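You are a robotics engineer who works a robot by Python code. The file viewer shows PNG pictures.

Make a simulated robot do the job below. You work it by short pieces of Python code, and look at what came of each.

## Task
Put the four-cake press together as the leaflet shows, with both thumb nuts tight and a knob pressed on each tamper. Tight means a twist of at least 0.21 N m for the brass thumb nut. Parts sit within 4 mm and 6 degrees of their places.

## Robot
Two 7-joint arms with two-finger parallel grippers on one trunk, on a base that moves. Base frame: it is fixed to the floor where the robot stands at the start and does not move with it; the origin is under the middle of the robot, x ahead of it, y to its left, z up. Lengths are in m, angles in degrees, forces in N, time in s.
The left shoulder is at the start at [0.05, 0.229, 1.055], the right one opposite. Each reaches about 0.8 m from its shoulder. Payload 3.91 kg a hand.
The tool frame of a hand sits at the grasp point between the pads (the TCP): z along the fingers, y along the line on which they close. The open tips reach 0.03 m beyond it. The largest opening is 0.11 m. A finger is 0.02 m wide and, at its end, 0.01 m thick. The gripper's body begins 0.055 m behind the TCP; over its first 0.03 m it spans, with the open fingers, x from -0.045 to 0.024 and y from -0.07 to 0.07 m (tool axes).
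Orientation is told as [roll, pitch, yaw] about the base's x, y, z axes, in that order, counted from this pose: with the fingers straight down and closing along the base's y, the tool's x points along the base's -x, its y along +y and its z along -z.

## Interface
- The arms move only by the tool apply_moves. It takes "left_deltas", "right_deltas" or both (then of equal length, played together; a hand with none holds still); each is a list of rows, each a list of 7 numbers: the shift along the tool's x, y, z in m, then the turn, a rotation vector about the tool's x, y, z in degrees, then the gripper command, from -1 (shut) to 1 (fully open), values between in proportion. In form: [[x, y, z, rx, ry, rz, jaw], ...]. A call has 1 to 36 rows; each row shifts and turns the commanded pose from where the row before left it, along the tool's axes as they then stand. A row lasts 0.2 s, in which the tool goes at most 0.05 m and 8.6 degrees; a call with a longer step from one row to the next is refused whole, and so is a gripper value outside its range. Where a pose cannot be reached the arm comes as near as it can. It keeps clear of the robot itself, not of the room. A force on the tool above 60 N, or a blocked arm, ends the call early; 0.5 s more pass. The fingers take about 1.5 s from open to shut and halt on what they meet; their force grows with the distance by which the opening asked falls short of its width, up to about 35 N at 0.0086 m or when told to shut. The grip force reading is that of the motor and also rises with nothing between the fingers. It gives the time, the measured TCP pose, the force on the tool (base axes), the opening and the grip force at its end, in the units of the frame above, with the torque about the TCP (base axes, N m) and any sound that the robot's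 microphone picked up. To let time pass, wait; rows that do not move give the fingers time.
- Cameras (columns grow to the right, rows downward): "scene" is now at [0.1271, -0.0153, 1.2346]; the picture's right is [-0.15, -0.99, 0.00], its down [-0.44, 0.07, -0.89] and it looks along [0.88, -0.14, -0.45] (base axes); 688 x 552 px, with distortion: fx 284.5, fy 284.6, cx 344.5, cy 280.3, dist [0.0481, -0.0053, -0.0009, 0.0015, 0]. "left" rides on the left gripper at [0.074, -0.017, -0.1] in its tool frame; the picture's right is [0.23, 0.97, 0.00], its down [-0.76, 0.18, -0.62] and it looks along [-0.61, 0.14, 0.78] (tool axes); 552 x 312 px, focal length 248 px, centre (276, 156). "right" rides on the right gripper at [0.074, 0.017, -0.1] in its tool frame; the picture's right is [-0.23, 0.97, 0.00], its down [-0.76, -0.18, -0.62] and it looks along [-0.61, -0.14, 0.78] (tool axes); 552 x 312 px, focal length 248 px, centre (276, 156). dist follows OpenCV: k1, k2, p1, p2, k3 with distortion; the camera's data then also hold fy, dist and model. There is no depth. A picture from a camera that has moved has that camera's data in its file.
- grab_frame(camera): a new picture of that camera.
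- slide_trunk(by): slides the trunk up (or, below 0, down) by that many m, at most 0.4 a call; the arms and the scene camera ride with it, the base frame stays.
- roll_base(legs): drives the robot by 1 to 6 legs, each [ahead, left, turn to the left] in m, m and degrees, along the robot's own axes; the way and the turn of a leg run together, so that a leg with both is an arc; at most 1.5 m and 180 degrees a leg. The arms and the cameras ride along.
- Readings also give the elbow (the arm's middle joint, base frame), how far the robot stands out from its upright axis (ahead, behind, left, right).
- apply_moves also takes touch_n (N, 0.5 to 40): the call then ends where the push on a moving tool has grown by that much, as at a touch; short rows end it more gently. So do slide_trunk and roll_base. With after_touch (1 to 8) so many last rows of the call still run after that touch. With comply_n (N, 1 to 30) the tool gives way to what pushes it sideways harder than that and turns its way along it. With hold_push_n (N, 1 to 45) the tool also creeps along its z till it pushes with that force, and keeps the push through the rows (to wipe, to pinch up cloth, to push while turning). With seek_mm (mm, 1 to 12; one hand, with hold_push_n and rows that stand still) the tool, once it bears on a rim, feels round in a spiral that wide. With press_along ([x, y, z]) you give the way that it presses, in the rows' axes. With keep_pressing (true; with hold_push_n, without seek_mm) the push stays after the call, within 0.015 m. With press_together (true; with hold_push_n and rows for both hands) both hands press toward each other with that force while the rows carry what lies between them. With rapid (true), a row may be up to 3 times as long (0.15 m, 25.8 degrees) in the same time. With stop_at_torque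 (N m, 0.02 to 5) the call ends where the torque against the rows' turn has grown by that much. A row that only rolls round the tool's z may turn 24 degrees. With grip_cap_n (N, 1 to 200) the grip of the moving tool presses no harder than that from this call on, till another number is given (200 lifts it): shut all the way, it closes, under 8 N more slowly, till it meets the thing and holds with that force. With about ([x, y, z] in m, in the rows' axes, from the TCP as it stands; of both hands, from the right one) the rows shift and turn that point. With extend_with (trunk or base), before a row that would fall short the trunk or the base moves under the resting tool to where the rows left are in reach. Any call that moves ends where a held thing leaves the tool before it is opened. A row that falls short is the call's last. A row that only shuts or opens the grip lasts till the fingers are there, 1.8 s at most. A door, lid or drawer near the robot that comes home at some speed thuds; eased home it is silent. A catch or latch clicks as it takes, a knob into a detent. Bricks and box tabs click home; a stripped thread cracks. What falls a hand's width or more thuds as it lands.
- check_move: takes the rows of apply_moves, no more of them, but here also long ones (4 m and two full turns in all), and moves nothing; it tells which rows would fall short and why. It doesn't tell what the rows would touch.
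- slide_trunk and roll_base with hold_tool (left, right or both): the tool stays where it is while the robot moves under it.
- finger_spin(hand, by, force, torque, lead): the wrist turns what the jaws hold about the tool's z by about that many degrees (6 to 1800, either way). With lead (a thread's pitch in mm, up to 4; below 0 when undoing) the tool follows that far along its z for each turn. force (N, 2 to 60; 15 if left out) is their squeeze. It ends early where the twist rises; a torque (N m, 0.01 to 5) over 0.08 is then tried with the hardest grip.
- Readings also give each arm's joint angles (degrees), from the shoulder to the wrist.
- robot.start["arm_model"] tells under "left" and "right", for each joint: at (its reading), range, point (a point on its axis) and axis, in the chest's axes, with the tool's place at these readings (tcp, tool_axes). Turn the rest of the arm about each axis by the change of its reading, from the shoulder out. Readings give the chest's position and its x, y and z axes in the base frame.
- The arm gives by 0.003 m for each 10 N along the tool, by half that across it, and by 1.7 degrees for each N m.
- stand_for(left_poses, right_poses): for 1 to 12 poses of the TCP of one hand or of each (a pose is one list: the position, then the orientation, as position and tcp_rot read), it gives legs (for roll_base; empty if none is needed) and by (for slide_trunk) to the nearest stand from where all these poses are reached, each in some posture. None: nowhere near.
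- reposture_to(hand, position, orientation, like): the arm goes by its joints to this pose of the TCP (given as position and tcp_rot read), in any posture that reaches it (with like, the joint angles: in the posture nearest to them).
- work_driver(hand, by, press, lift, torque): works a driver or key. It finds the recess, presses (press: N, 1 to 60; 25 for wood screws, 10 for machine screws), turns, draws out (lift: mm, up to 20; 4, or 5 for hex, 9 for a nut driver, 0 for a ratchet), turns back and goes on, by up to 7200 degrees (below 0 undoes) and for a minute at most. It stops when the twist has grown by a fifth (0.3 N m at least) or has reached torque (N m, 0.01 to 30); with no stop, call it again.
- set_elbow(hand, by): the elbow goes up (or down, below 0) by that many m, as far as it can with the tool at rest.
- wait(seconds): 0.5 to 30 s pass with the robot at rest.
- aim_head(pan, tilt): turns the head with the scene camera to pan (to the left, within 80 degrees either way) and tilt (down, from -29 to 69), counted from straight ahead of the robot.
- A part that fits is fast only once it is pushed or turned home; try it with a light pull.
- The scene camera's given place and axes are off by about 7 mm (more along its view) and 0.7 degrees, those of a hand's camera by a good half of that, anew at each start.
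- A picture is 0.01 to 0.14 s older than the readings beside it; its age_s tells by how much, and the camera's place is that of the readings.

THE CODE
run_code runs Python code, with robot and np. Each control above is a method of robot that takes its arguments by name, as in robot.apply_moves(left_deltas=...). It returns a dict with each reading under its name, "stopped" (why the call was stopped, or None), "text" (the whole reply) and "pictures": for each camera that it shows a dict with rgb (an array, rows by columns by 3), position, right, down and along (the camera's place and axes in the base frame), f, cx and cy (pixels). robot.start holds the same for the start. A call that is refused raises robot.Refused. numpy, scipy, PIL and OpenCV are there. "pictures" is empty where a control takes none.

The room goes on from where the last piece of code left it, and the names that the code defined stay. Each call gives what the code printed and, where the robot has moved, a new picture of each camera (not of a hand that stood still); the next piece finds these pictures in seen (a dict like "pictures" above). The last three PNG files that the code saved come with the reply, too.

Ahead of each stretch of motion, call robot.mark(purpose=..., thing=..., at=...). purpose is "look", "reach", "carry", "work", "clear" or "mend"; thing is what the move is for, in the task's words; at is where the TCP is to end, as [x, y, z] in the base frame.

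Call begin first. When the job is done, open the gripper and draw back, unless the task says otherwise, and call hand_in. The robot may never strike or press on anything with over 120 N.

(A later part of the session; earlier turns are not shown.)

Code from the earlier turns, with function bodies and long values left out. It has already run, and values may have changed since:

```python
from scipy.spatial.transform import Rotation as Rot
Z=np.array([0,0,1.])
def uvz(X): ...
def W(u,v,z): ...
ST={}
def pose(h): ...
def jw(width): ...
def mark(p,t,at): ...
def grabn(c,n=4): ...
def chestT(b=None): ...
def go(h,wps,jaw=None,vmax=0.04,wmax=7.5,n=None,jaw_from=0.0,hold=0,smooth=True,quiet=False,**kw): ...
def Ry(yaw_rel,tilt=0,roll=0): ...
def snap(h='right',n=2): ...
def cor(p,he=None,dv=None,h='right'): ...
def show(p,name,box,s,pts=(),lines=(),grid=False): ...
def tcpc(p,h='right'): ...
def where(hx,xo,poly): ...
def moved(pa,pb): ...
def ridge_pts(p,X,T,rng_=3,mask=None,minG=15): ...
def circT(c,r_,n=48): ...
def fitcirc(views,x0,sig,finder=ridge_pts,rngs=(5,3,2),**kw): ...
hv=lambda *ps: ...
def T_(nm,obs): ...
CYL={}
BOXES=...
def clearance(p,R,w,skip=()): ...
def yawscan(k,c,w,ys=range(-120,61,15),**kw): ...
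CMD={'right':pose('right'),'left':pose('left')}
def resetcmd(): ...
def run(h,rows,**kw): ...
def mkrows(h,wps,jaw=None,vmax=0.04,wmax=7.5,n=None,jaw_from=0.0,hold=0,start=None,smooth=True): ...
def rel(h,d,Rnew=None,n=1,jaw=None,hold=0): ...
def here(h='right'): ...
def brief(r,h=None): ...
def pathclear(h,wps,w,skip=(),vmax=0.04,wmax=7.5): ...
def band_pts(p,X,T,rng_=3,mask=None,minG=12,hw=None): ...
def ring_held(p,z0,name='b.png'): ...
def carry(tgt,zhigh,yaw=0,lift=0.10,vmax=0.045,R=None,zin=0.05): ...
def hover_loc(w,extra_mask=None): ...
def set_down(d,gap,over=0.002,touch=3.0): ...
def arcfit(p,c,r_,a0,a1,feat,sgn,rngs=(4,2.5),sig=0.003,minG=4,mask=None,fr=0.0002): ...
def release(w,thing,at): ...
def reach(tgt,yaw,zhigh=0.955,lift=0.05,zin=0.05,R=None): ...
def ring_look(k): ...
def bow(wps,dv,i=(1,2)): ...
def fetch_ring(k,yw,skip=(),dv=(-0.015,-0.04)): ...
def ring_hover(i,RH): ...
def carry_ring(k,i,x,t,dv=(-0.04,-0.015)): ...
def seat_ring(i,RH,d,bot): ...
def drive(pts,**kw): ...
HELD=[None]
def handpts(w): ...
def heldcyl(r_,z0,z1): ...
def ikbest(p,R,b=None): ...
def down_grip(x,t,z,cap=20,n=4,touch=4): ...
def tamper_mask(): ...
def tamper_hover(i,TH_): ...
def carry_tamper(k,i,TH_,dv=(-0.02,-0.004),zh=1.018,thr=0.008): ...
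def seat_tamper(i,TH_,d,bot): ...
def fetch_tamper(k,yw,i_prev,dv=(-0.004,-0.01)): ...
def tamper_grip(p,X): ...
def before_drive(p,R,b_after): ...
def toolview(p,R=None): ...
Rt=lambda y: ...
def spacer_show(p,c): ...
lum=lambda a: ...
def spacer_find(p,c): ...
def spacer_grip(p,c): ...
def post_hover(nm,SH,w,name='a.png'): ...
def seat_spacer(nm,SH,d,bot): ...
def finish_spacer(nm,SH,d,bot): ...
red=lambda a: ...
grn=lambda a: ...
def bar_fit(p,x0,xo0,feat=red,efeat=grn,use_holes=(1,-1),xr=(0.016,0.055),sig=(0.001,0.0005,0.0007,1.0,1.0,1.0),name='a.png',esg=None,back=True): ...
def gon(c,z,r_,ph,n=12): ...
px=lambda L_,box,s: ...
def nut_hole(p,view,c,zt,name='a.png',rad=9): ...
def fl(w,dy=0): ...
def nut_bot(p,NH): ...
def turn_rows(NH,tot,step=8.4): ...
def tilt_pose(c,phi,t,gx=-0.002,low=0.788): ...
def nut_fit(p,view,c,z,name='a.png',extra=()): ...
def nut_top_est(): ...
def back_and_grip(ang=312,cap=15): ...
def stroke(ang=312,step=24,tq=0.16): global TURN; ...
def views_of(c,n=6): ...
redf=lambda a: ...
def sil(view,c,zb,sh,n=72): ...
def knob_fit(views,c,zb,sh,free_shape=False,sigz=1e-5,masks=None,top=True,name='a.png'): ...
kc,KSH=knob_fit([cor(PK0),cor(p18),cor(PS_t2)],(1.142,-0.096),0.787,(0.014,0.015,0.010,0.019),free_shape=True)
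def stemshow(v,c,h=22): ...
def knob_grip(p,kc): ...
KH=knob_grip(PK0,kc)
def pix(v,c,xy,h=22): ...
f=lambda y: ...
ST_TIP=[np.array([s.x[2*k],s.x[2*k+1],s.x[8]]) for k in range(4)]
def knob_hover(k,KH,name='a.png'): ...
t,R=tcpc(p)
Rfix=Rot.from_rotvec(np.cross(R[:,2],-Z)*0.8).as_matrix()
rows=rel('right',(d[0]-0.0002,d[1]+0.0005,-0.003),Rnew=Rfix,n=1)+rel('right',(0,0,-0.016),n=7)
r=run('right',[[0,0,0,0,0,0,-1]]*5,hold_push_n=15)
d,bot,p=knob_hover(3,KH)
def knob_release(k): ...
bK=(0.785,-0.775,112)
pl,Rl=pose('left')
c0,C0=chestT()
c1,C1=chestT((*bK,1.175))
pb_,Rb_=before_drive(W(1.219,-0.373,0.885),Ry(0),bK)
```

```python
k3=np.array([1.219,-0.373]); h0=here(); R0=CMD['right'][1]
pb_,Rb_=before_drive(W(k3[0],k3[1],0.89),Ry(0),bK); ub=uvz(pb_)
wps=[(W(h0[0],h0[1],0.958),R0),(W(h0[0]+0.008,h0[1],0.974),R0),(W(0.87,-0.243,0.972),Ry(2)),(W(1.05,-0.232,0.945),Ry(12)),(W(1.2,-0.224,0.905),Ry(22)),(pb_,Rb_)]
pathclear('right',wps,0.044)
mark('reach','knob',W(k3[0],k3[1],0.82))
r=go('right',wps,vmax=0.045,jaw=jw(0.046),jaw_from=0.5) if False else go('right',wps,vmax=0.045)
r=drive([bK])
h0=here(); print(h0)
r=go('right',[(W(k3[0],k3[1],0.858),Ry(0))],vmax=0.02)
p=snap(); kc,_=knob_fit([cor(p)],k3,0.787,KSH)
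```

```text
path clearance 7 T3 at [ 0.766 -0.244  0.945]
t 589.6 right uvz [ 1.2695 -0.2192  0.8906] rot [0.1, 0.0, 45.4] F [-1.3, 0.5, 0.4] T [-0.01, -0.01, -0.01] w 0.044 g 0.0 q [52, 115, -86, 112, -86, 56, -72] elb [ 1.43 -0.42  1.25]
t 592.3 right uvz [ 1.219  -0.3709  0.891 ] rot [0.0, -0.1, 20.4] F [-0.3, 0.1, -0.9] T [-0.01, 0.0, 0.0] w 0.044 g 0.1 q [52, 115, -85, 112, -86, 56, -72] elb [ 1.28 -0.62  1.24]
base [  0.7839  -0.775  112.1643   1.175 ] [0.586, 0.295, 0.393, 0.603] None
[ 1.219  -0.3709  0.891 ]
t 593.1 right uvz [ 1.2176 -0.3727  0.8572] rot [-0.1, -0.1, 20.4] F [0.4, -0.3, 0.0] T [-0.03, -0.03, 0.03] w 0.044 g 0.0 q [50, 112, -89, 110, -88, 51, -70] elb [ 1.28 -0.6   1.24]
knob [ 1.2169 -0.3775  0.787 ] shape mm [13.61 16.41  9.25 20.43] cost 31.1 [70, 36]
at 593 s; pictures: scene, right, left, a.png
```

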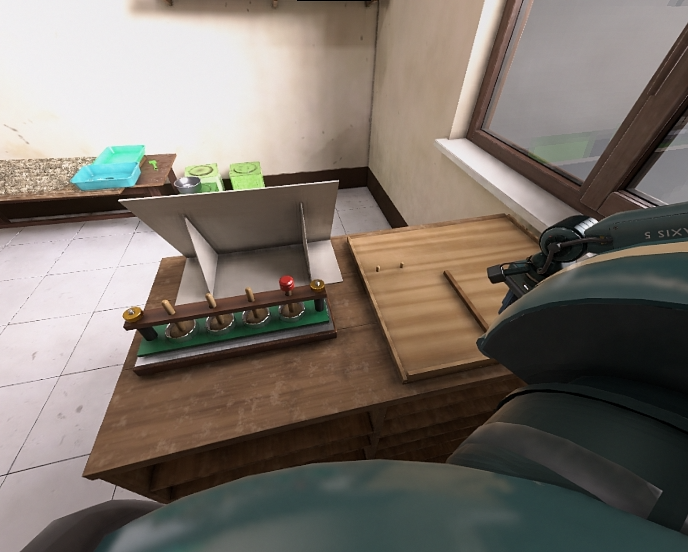

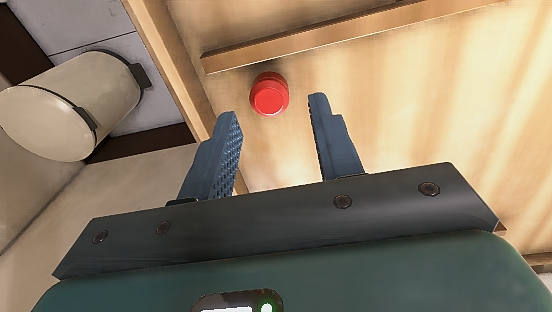

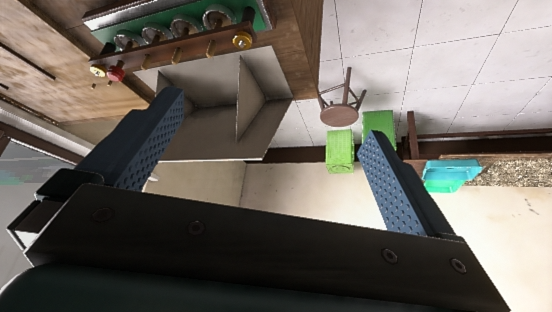

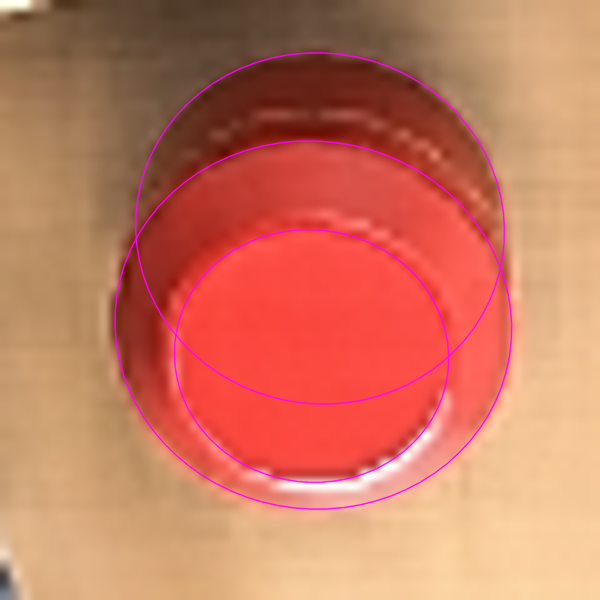

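```python
KH=knob_grip(p,kc); CYL.pop('k3',None); HELD[0]=heldcyl(0.014,0.012,0.0326)
def knob_carry(k,KH,yaw0=0):
    c=ST_TIP[k]; tg=np.array([c[0]-KH[0],c[1]-KH[1]-0.0006,c[2]-KH[2]+0.005]); h0=here(); R0=CMD['right'][1]
    wps=[(W(h0[0],h0[1],h0[2]+0.025),R0),(W(h0[0]-0.012,h0[1]+0.003,h0[2]+0.06),R0),(W(h0[0]-0.11,-0.345 if h0[0]<1.3 else -0.36,0.925),Ry(yaw0*0.8)),(W(0.93,-0.305,0.962),Ry(yaw0*0.25)),(W(tg[0]+0.075,-0.278,0.974),Ry(0)),(W(tg[0]+0.005,tg[1]-0.003,0.970),Ry(0)),(W(*tg),Ry(0))]
    assert pathclear('right',wps[:-1],0.028)>0.004
    mark('carry','knob',W(tg[0],tg[1],0.939))
    r=go('right',wps,vmax=0.045)
    assert 0.024<ST['right_grip_width']<0.030
    return knob_hover(k,KH)
assert abs(KH[0])<0.003
d,bot,p=knob_carry(2,KH)
```

```text
shift [-1.6 -3.2]
t 595.4 right uvz [ 1.2159 -0.3774  0.82  ] rot [0.0, -0.1, 20.4] F [0.3, 0.0, 0.5] T [0.04, -0.01, 0.0] w 0.0271 g 35.1 q [48, 107, -93, 107, -91, 45, -68] elb [ 1.28 -0.58  1.23]
knob [ 0.0009 -0.0001 -0.0327] shape mm [13.61 16.41  9.25 20.43] cost 37.7 [63, 36]
in hand mm [  0.88  -0.14 -32.72]
path clearance 10 bat1 at [ 1.216 -0.377  0.831]
t 598.9 right uvz [ 0.6922 -0.2455  0.9558] rot [0.0, -0.1, 20.4] F [-0.5, -0.5, 0.2] T [0.01, -0.01, 0.01] w 0.0271 g 34.4 q [74, 24, -70, 81, -107, 100, -15] elb [ 0.97 -0.34  1.1 ]
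maploc n 113 rms mm 0.22 dv [-1.14  0.33  0.6 ] [ 0.04 -0.02  0.  ] sd [0.36 0.36 0.5 ] tcp [ 0.6926 -0.2455  0.9556]
knob [ 0.0009 -0.0002 -0.0327] shape mm [13.62 16.41  9.25 20.43] cost 24.8 [67, 36]
to go mm [-0.38  1.2 ] above tip 6.3 tilt [0.04 0.14]
at 599 s; pictures: scene, right, a.png
```

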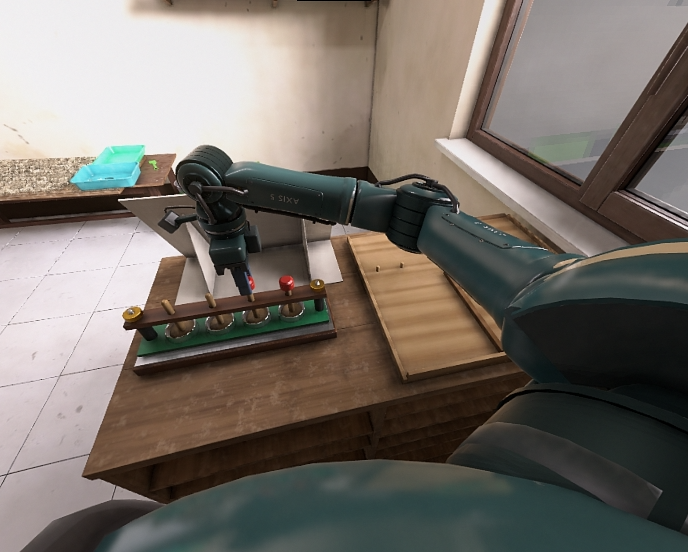

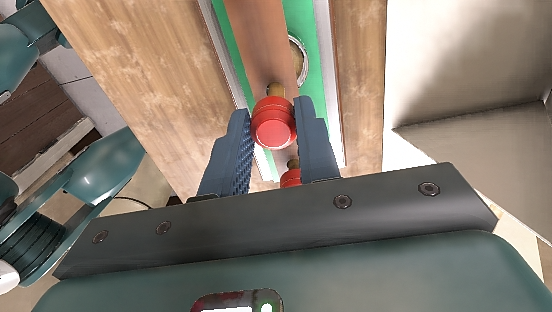

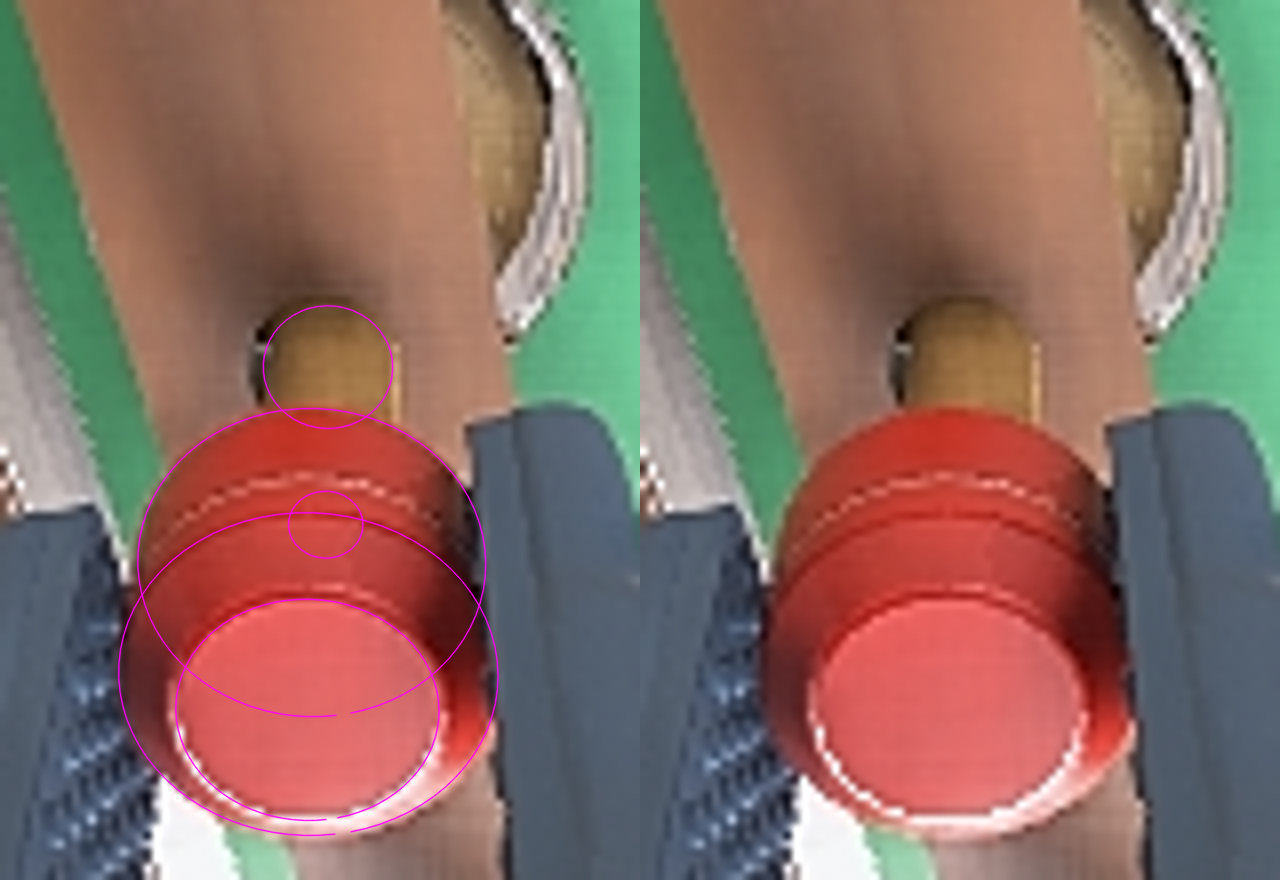

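```python
def knob_press(k,KH,d,bot,p):
    mark('work','knob',W(ST_TIP[k][0],ST_TIP[k][1],0.939))
    t,R=tcpc(p); Rfix=Rot.from_rotvec(np.cross(R[:,2],-Z)*0.7).as_matrix()
    gap=bot[2]-ST_TIP[k][2]
    rows=rel('right',(d[0],d[1],-0.003),Rnew=Rfix,n=1)+rel('right',(0,0,-(gap-0.003+0.0175)),n=8)
    r=run('right',rows,touch_n=13); brief(r,'right')
    d,bot,p=knob_hover(k,KH)
    ok='snap' in r['text'] and bot[2]-ST_TIP[k][2]<-0.0085
    if ok:
        HELD[0]=None; release(0.044,'knob',W(ST_TIP[k][0],ST_TIP[k][1],0.975)); resetcmd()
        CYL['T%d'%k]=[(ST_TIP[k][0],ST_TIP[k][1],0.014,0.928)]
    return ok
ok=knob_press(2,KH,np.array([d[0],d[1]+0.0002]),bot,p); print(ok,here())
```

```text
t 601.4 right uvz [ 0.6915 -0.2436  0.9398] rot [0.1, 0.0, 20.4] F [0.1, 0.3, 3.1] T [0.03, 0.01, -0.02] w 0.0271 g 35.5 q [72, 24, -71, 80, -108, 98, -16] elb [ 0.97 -0.34  1.09]
  > heard: snap
  > stopped in row 9 (right hand): the force on the tool changed by as much as was asked; the commanded pose now lies on the row's line, as far along as the tool got
maploc n 115 rms mm 0.18 dv [0.77 0.32 0.2 ] [ 0.12 -0.07  0.06] sd [0.35 0.41 0.52] tcp [ 0.6912 -0.2439  0.9401]
knob [ 0.0009 -0.0002 -0.0327] shape mm [13.62 16.41  9.25 20.43] cost 32.4 [64, 36]
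to go mm [ 0.98 -0.47] above tip -9.1 tilt [0.08 0.15]
True [ 0.6927 -0.2444  0.9389]
at 602 s; pictures: scene, right, a.png
```

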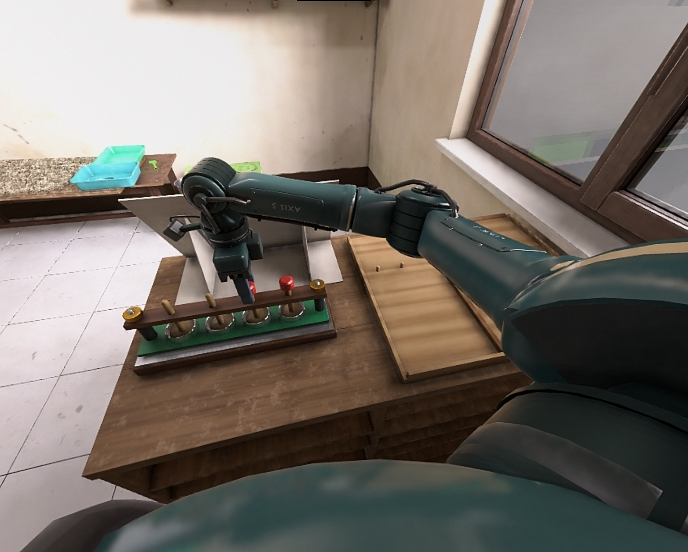

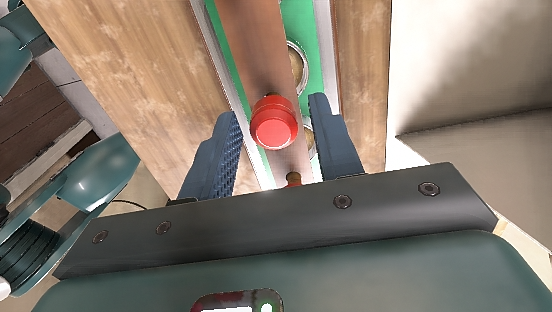

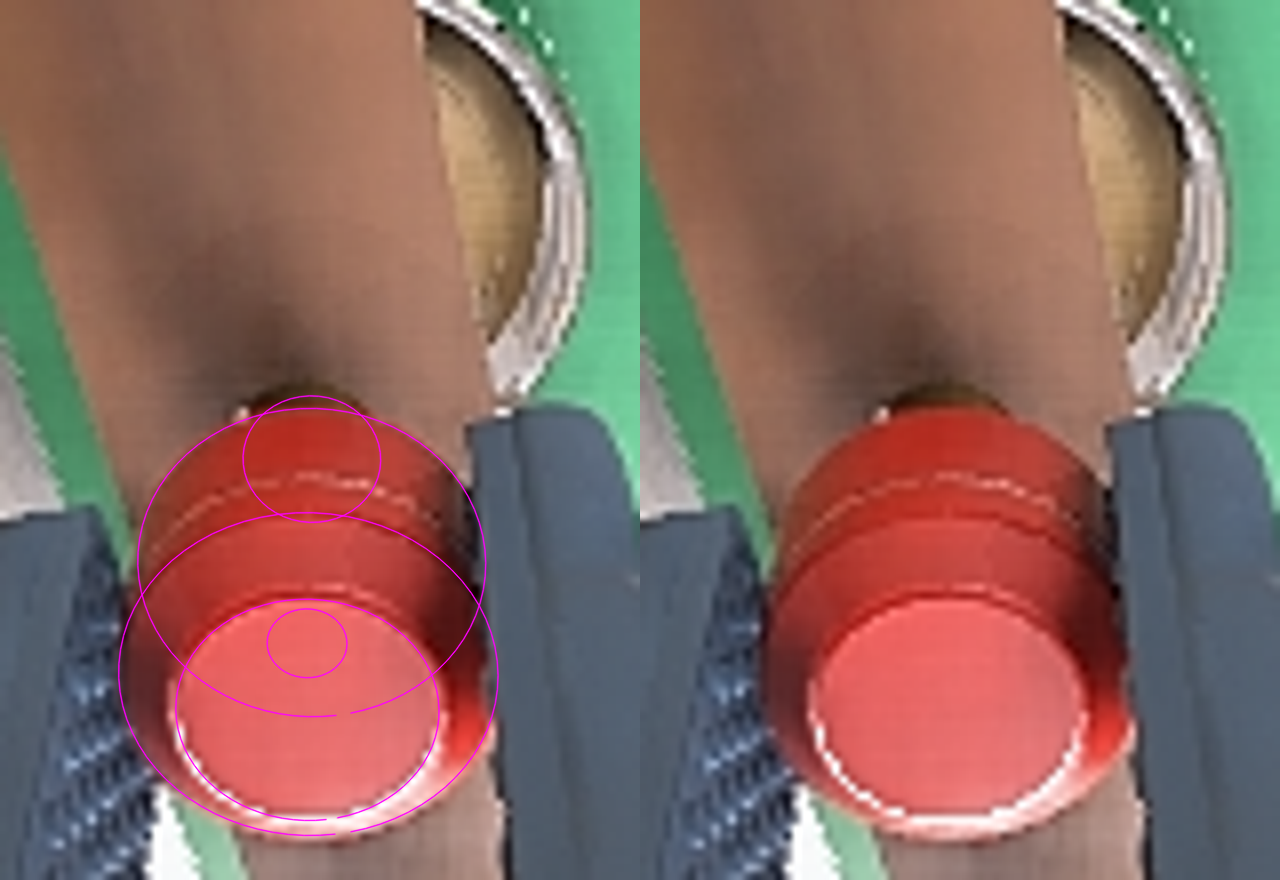

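```python
def knob_reach(c,yaw):
    h0=here(); R0=CMD['right'][1]
    wps=[(W(h0[0],h0[1],0.958),R0),(W(h0[0]+0.004,h0[1]-0.002,0.975),R0),(W(h0[0]+0.07,-0.28,0.977),Ry(0)),(W(0.98,-0.315,0.958),Ry(yaw*0.3)),(W(c[0]-0.10,(c[1]-0.35)/2,0.915),Ry(yaw*0.9)),(W(c[0]-0.006,c[1],0.88),Ry(yaw)),(W(c[0],c[1],0.858),Ry(yaw))]
    assert pathclear('right',wps,0.044)>0.004
    mark('reach','knob',W(c[0],c[1],0.82))
    r=go('right',wps,vmax=0.045); return snap()
k1=np.array([1.387,-0.361])
p=knob_reach(k1,12); PK1=p; kc,_=knob_fit([cor(p)],k1,0.787,KSH)
kc2,_=knob_fit([cor(p)],(1.360,-0.410),0.787,KSH,name='b.png')
```

```text
path clearance 8 T2 at [ 0.693 -0.244  0.95 ]
t 606.5 right uvz [ 1.3864 -0.3595  0.8552] rot [0.0, 0.4, 32.3] F [0.8, -0.4, 0.5] T [-0.02, 0.01, 0.02] w 0.0439 g 0.1 q [60, 107, -101, 72, -66, 56, -123] elb [ 1.28 -0.59  1.21]
knob [ 1.3873 -0.3594  0.787 ] shape mm [13.61 16.41  9.25 20.43] cost 38.8 [72, 34]
knob [ 1.3616 -0.4085  0.787 ] shape mm [13.62 16.41  9.25 20.43] cost 36.9 [70, 35]
at 606 s; pictures: scene, right, a.png, b.png
```

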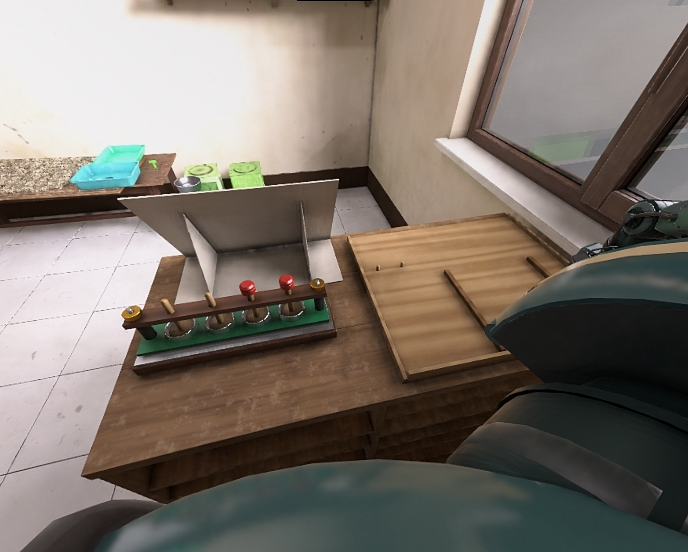

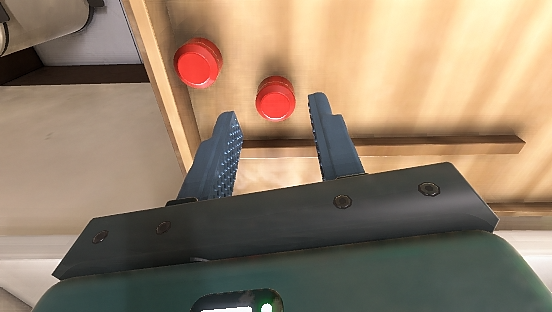

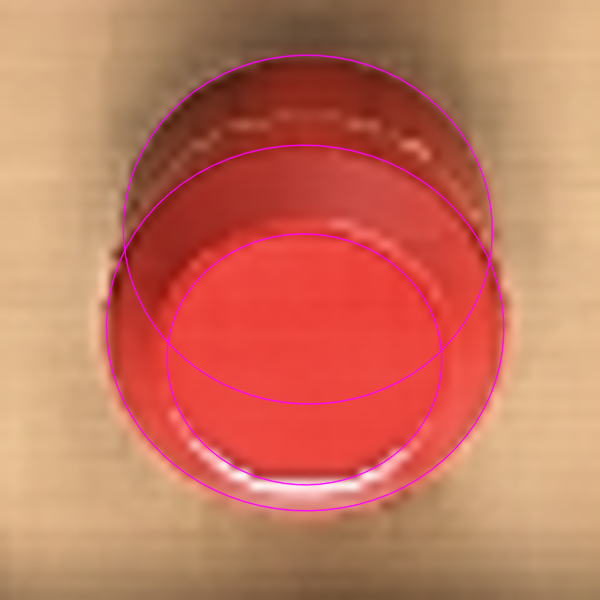

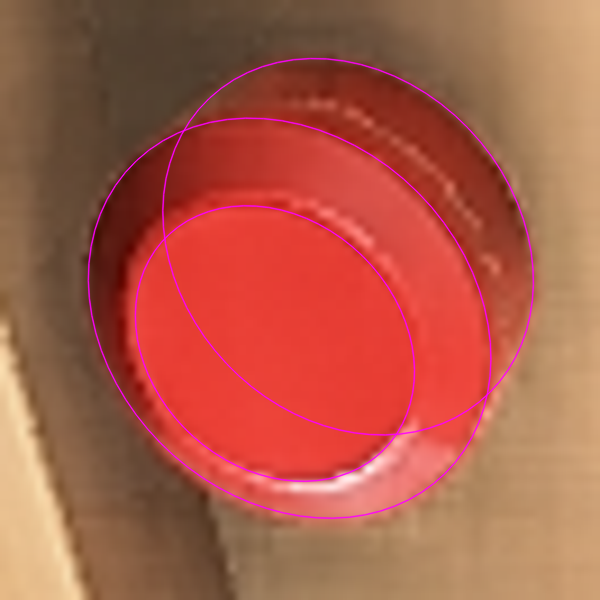

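```python
CYL['k2']=[(kc2[0],kc2[1],0.014,0.808)]
print(clearance(W(kc[0],kc[1],0.8195),Ry(12),0.044,('k1',)))
KH=knob_grip(p,kc); CYL.pop('k1',None); HELD[0]=heldcyl(0.014,0.012,0.0326)
assert abs(KH[0])<0.003
d,bot,p=knob_carry(1,KH,yaw0=12)
```

```text
(np.float64(0.01187354510060276), 'k2')
shift [1.  0.7]
t 608.8 right uvz [ 1.3883 -0.3596  0.8184] rot [0.0, 0.3, 32.2] F [-0.5, -0.6, 0.7] T [0.02, -0.02, -0.01] w 0.0266 g 35.1 q [59, 103, -107, 69, -61, 51, -126] elb [ 1.28 -0.57  1.19]
knob [-0.     -0.0001 -0.0324] shape mm [13.61 16.41  9.25 20.43] cost 53.4 [64, 33]
in hand mm [ -0.02  -0.12 -32.42]
path clearance 14 T2 at [ 0.686 -0.276  0.974]
t 613.6 right uvz [ 0.6183 -0.2475  0.9538] rot [0.1, 0.0, 20.4] F [0.1, 0.6, -0.6] T [0.0, 0.01, 0.0] w 0.0266 g 34.8 q [78, 11, -75, 66, -106, 96, -16] elb [ 0.9  -0.35  1.12]
maploc n 120 rms mm 0.15 dv [-0.94 -0.78  1.12] [-0.03  0.02 -0.  ] sd [0.36 0.36 0.5 ] tcp [ 0.6186 -0.2472  0.9538]
knob [-0.     -0.0002 -0.0324] shape mm [13.62 16.41  9.25 20.43] cost 35.0 [66, 36]
to go mm [1.15 2.22] above tip 4.8 tilt [-0.11  0.06]
at 614 s; pictures: scene, right, a.png
```

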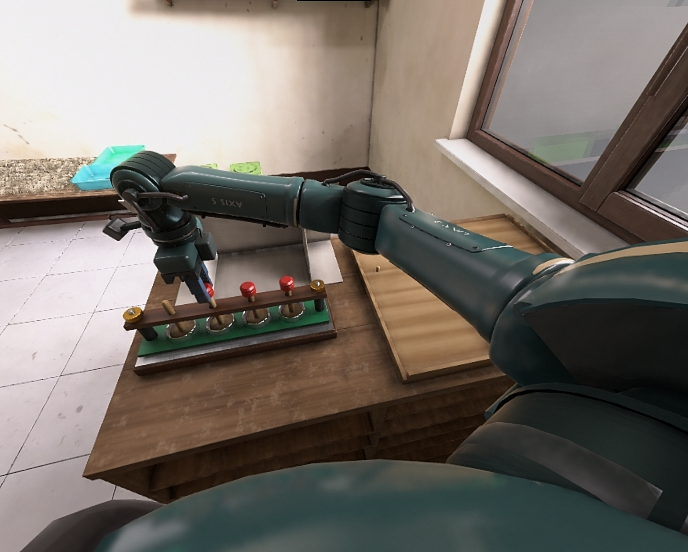

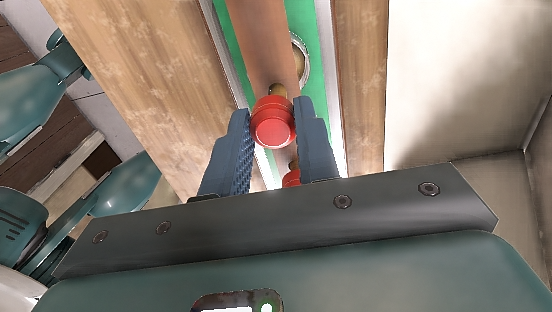

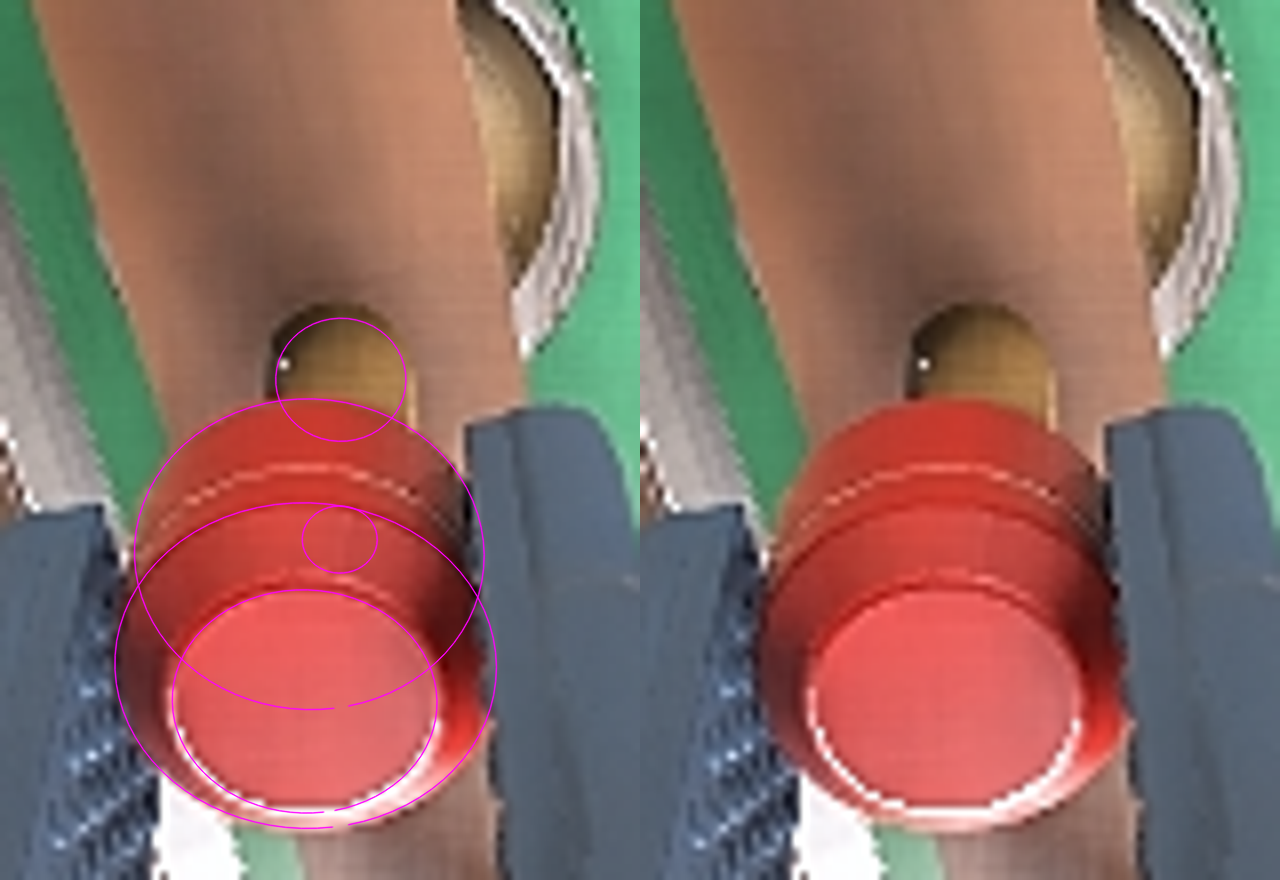

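```python
ok=knob_press(1,KH,np.array([d[0]*0.9,d[1]+0.0002]),bot,p); print(ok,here())
```

```text
t 615.6 right uvz [ 0.6195 -0.2449  0.9398] rot [0.2, 0.2, 20.4] F [-0.3, 1.2, 12.8] T [-0.03, -0.04, 0.01] w 0.0266 g 35.0 q [77, 11, -76, 65, -107, 94, -17] elb [ 0.9  -0.35  1.11]
  > heard: snap
maploc n 131 rms mm 0.17 dv [0.75 0.88 0.5 ] [ 0.13 -0.05 -0.03] sd [0.35 0.39 0.51] tcp [ 0.6197 -0.2449  0.9393]
knob [-0.0001 -0.0002 -0.0324] shape mm [13.61 16.41  9.25 20.43] cost 48.0 [67, 36]
to go mm [ 0.25 -0.09] above tip -9.7 tilt [-0.31  0.18]
True [ 0.6196 -0.2445  0.9401]
at 617 s; pictures: scene, right, a.png
```

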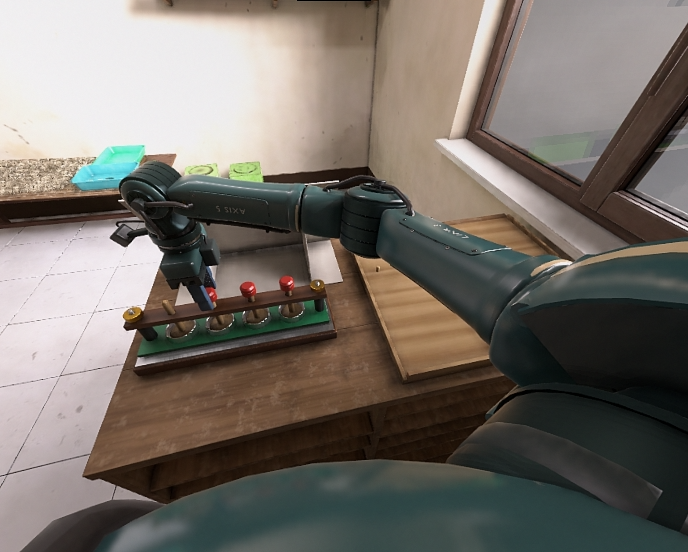

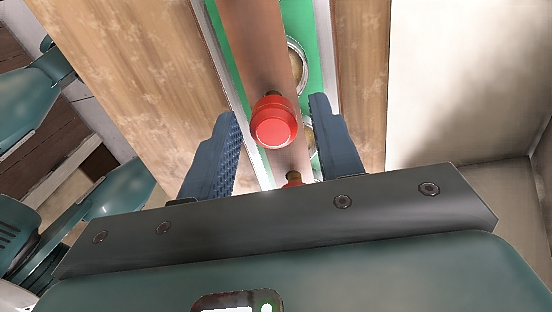

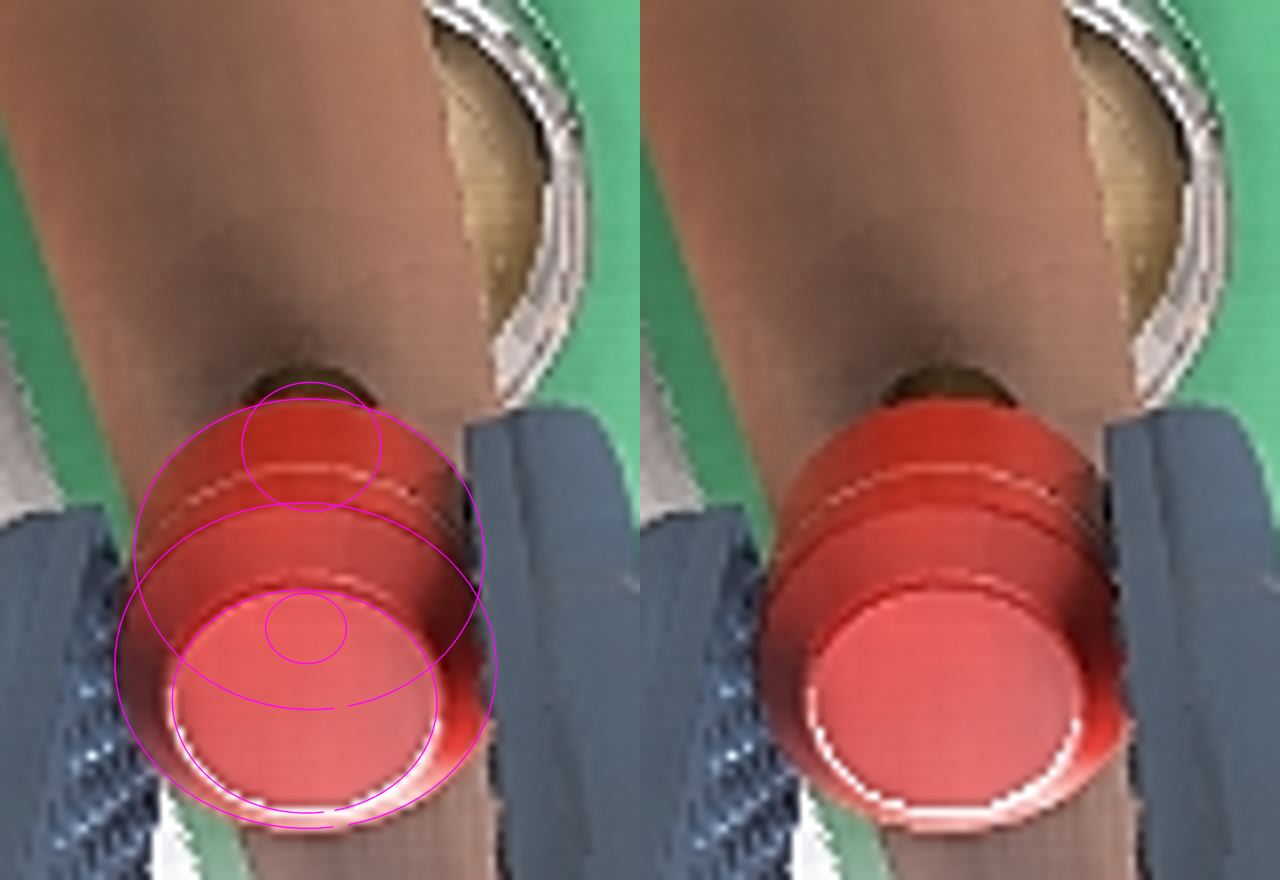

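```python
p=knob_reach(kc2[:2]+np.array([0,0.0005]),-90); PK2=p; kc,_=knob_fit([cor(p)],kc2,0.787,KSH)
print(clearance(W(kc[0],kc[1],0.8195),Ry(-90),0.044,('k2',)))
```

```text
path clearance 7 T1 at [ 0.62  -0.245  0.951]
t 622.1 right uvz [ 1.3635 -0.4057  0.8548] rot [0.4, -0.1, -69.5] F [-0.1, -0.2, 1.1] T [0.02, 0.01, 0.03] w 0.0445 g 0.1 q [60, 116, -104, 87, -72, 51, -15] elb [ 1.28 -0.63  1.23]
knob [ 1.3608 -0.4076  0.787 ] shape mm [13.46 16.41  9.74 20.43] cost 17.0 [74, 31]
(np.float64(0.010393653512497658), 'rimN')
at 622 s; pictures: scene, right, a.png
```

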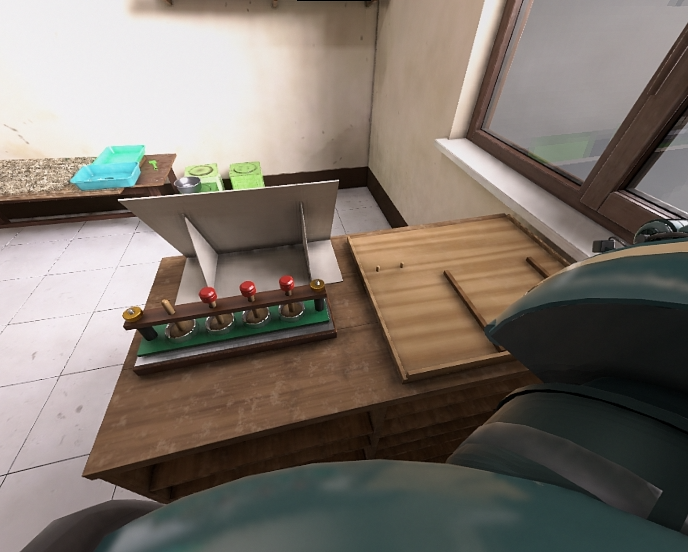

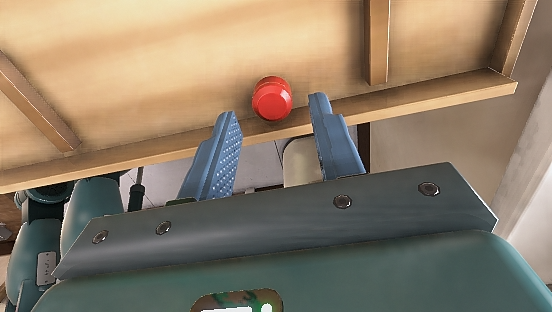

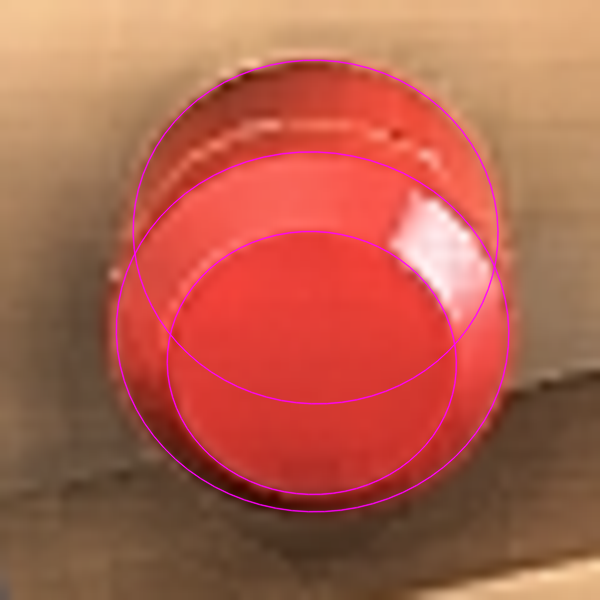

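```python
KH=knob_grip(p,kc); CYL.pop('k2',None); HELD[0]=heldcyl(0.014,0.012,0.0326)
assert abs(KH[0])<0.003
BOXES['rimN']=(0.955,1.52,-0.44,-0.428,0.803)
d,bot,p=knob_carry(0,KH,yaw0=-90)
```

```text
shift [-1.4 -1.3]
t 624.4 right uvz [ 1.3601 -0.4069  0.8178] rot [0.4, -0.1, -69.5] F [-0.1, -0.1, -0.7] T [0.01, 0.03, 0.0] w 0.0264 g 35.0 q [60, 111, -110, 84, -69, 45, -16] elb [ 1.28 -0.61  1.22]
knob [ 0.0006 -0.0003 -0.0308] shape mm [13.34 16.41  9.25 20.43] cost 55.6 [72, 32]
in hand mm [  0.64  -0.25 -30.83]
path clearance 7 rimN at [ 1.36  -0.407  0.829]
t 629.3 right uvz [ 0.5432 -0.2468  0.9517] rot [0.0, -0.1, 20.3] F [-0.1, -0.2, 0.8] T [0.0, -0.01, 0.01] w 0.0264 g 34.9 q [81, -7, -76, 39, -107, 93, -23] elb [ 0.81 -0.38  1.13]
maploc n 128 rms mm 0.19 dv [ 0.61 -0.51  0.65] [ 0.07 -0.06  0.  ] sd [0.35 0.38 0.51] tcp [ 0.5447 -0.2476  0.9511]
knob [ 0.0008 -0.0003 -0.0308] shape mm [13.62 16.41  9.25 20.43] cost 35.9 [66, 36]
to go mm [-0.63  1.89] above tip 3.7 tilt [ 0.16 -0.11]
at 629 s; pictures: scene, right, a.png
```

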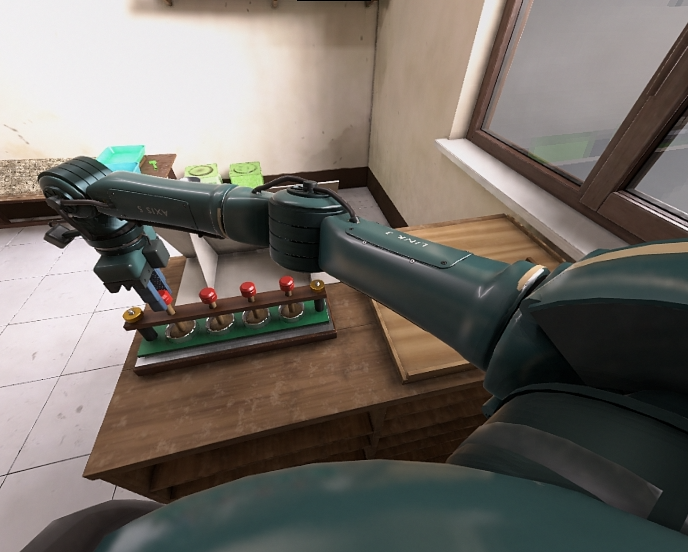

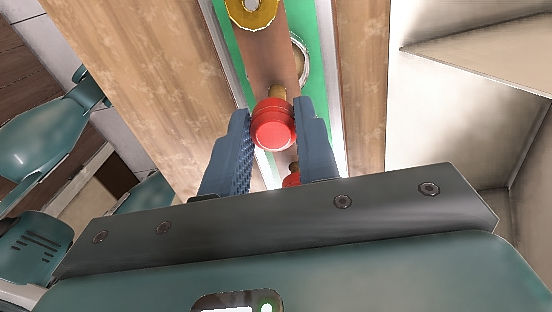

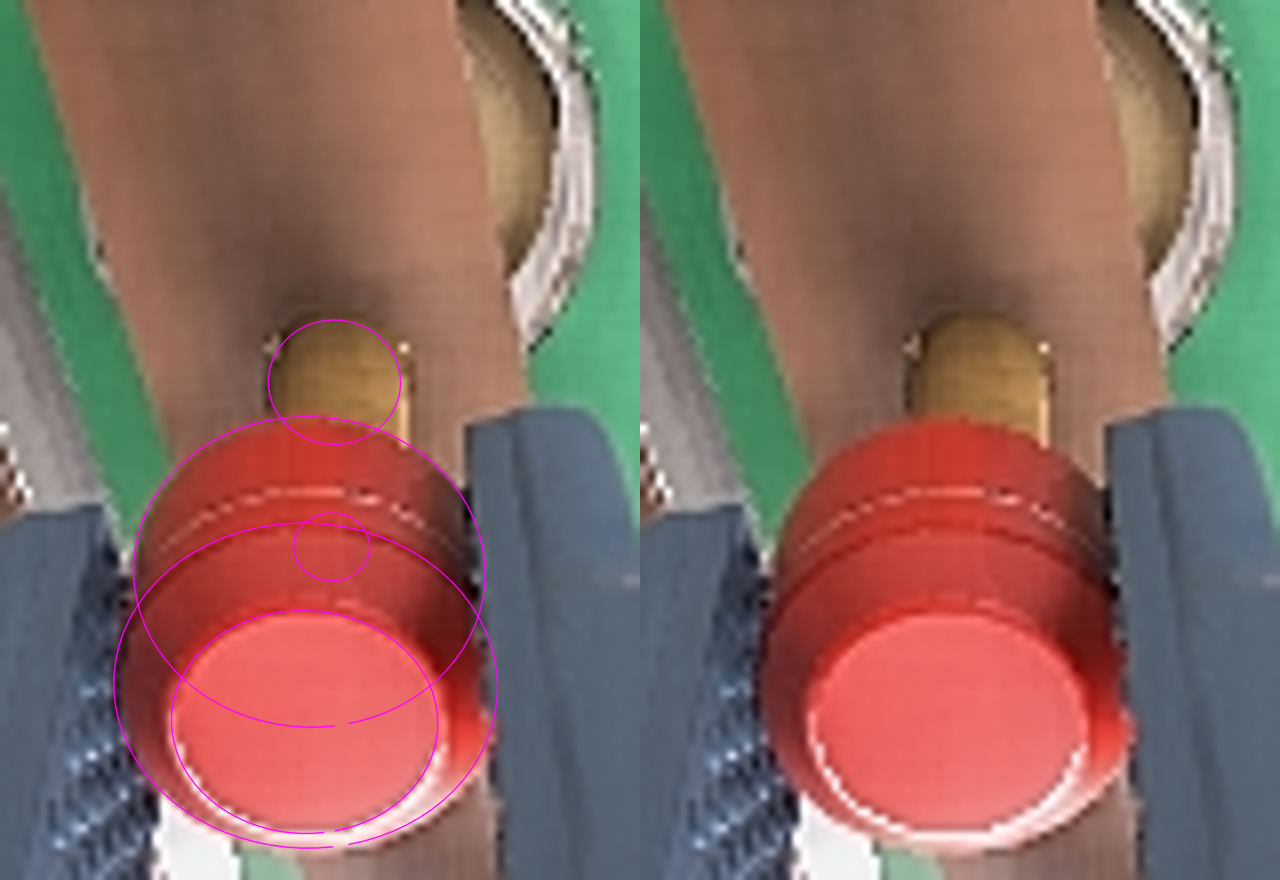

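```python
ok=knob_press(0,KH,np.array([d[0]*0.5,d[1]+0.0003]),bot,p); print(ok,here())
```

```text
t 631.9 right uvz [ 0.543  -0.2461  0.9388] rot [0.4, 0.0, 20.3] F [0.2, 0.1, 2.4] T [0.02, -0.02, -0.03] w 0.0264 g 34.8 q [80, -7, -77, 39, -108, 91, -24] elb [ 0.81 -0.38  1.13]
  > heard: snap
  > stopped in row 9 (right hand): the force on the tool changed by as much as was asked; the commanded pose now lies on the row's line, as far along as the tool got
maploc n 129 rms mm 0.19 dv [-0.22  0.06 -0.1 ] [ 0.19  0.01 -0.  ] sd [0.32 0.42 0.53] tcp [ 0.5445 -0.2465  0.9382]
knob [ 0.0009 -0.0003 -0.0308] shape mm [13.61 16.41  9.25 20.43] cost 49.0 [65, 36]
to go mm [-0.35  0.52] above tip -9.2 tilt [-0.03  0.43]
True [ 0.5442 -0.2458  0.9365]
at 633 s; pictures: scene, right, a.png
```

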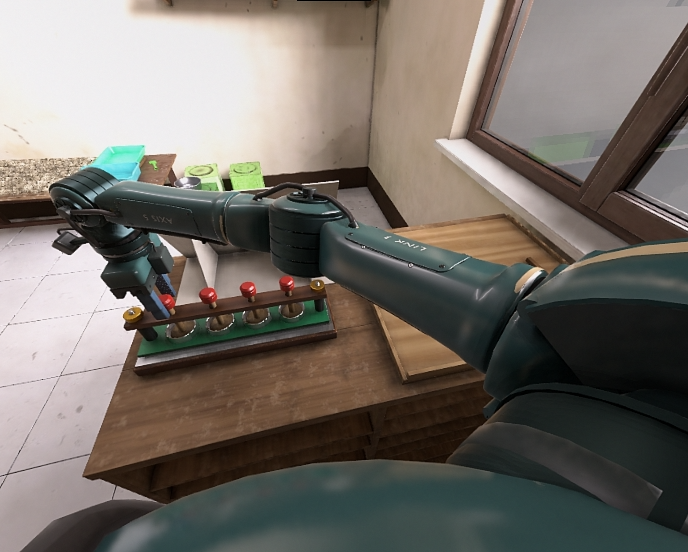

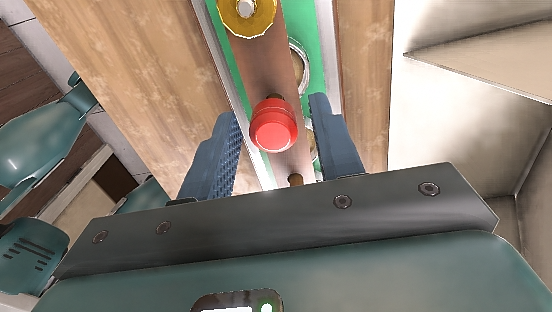

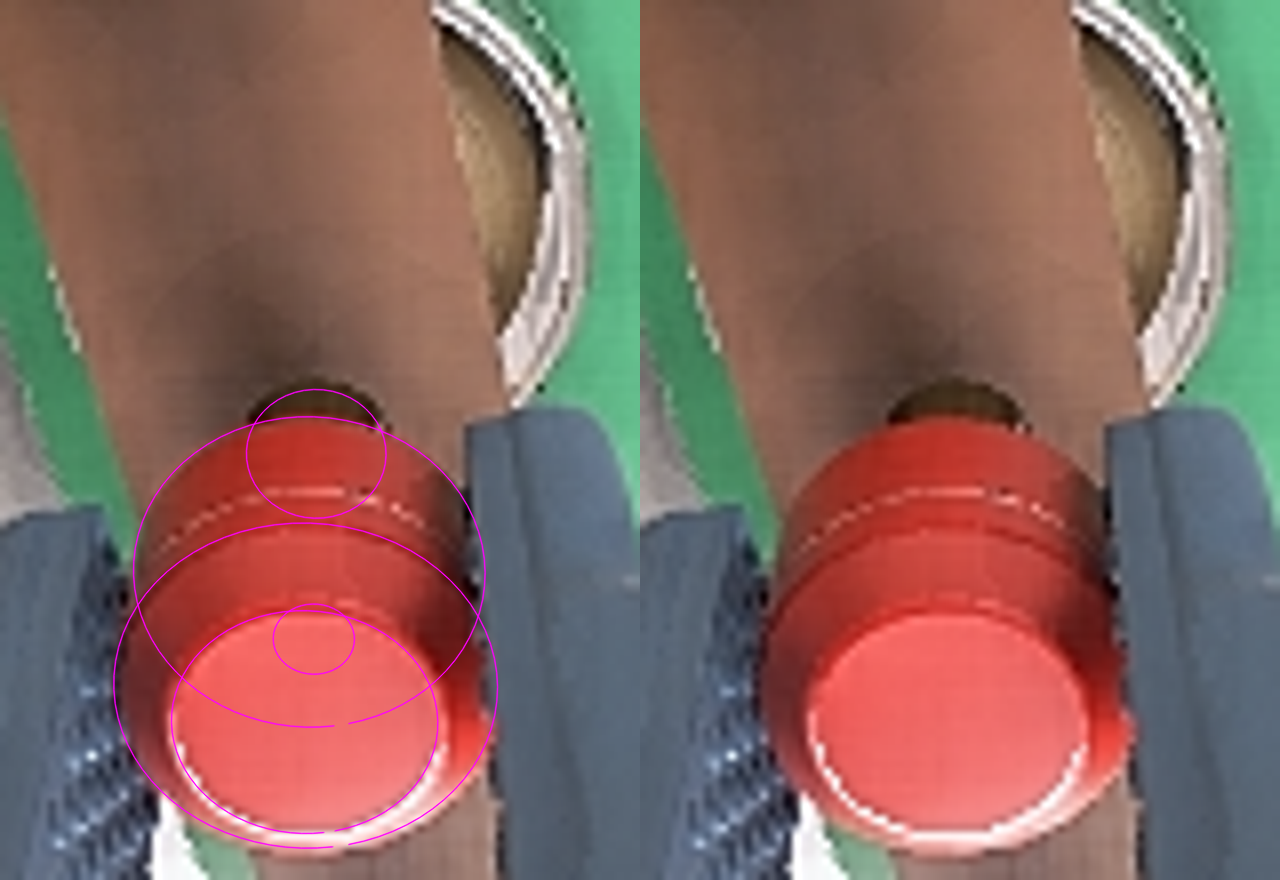

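```python
h0=here(); R0=CMD['right'][1]
wps=[(W(h0[0],h0[1],0.96),R0),(W(h0[0]+0.004,h0[1]-0.002,0.98),R0),(W(0.62,-0.29,1.0),Ry(0)),(W(0.85,-0.32,1.01),Ry(0)),(W(1.12,-0.33,1.01),Ry(0))]
pathclear('right',wps,0.044)
mark('clear','press',wps[-1][0])
r=go('right',wps,jaw=1,jaw_from=0.3,vmax=0.045)
S=grabn('scene',4); show(S,'a.png',(105,255,355,390),6)
L=grabn('left',4); show(L,'b.png',(70,0,290,100),7)
```

```text
path clearance 8 T0 at [ 0.544 -0.246  0.947]
t 636.3 right uvz [ 1.1211 -0.3298  1.0098] rot [0.1, 0.1, 20.5] F [1.0, 0.4, 0.0] T [0.02, -0.01, 0.02] w 0.1102 g 0.1 q [74, 106, -73, 119, -85, 90, -54] elb [ 1.28 -0.58  1.2 ]
at 636 s; pictures: scene, right, a.png, b.png
```

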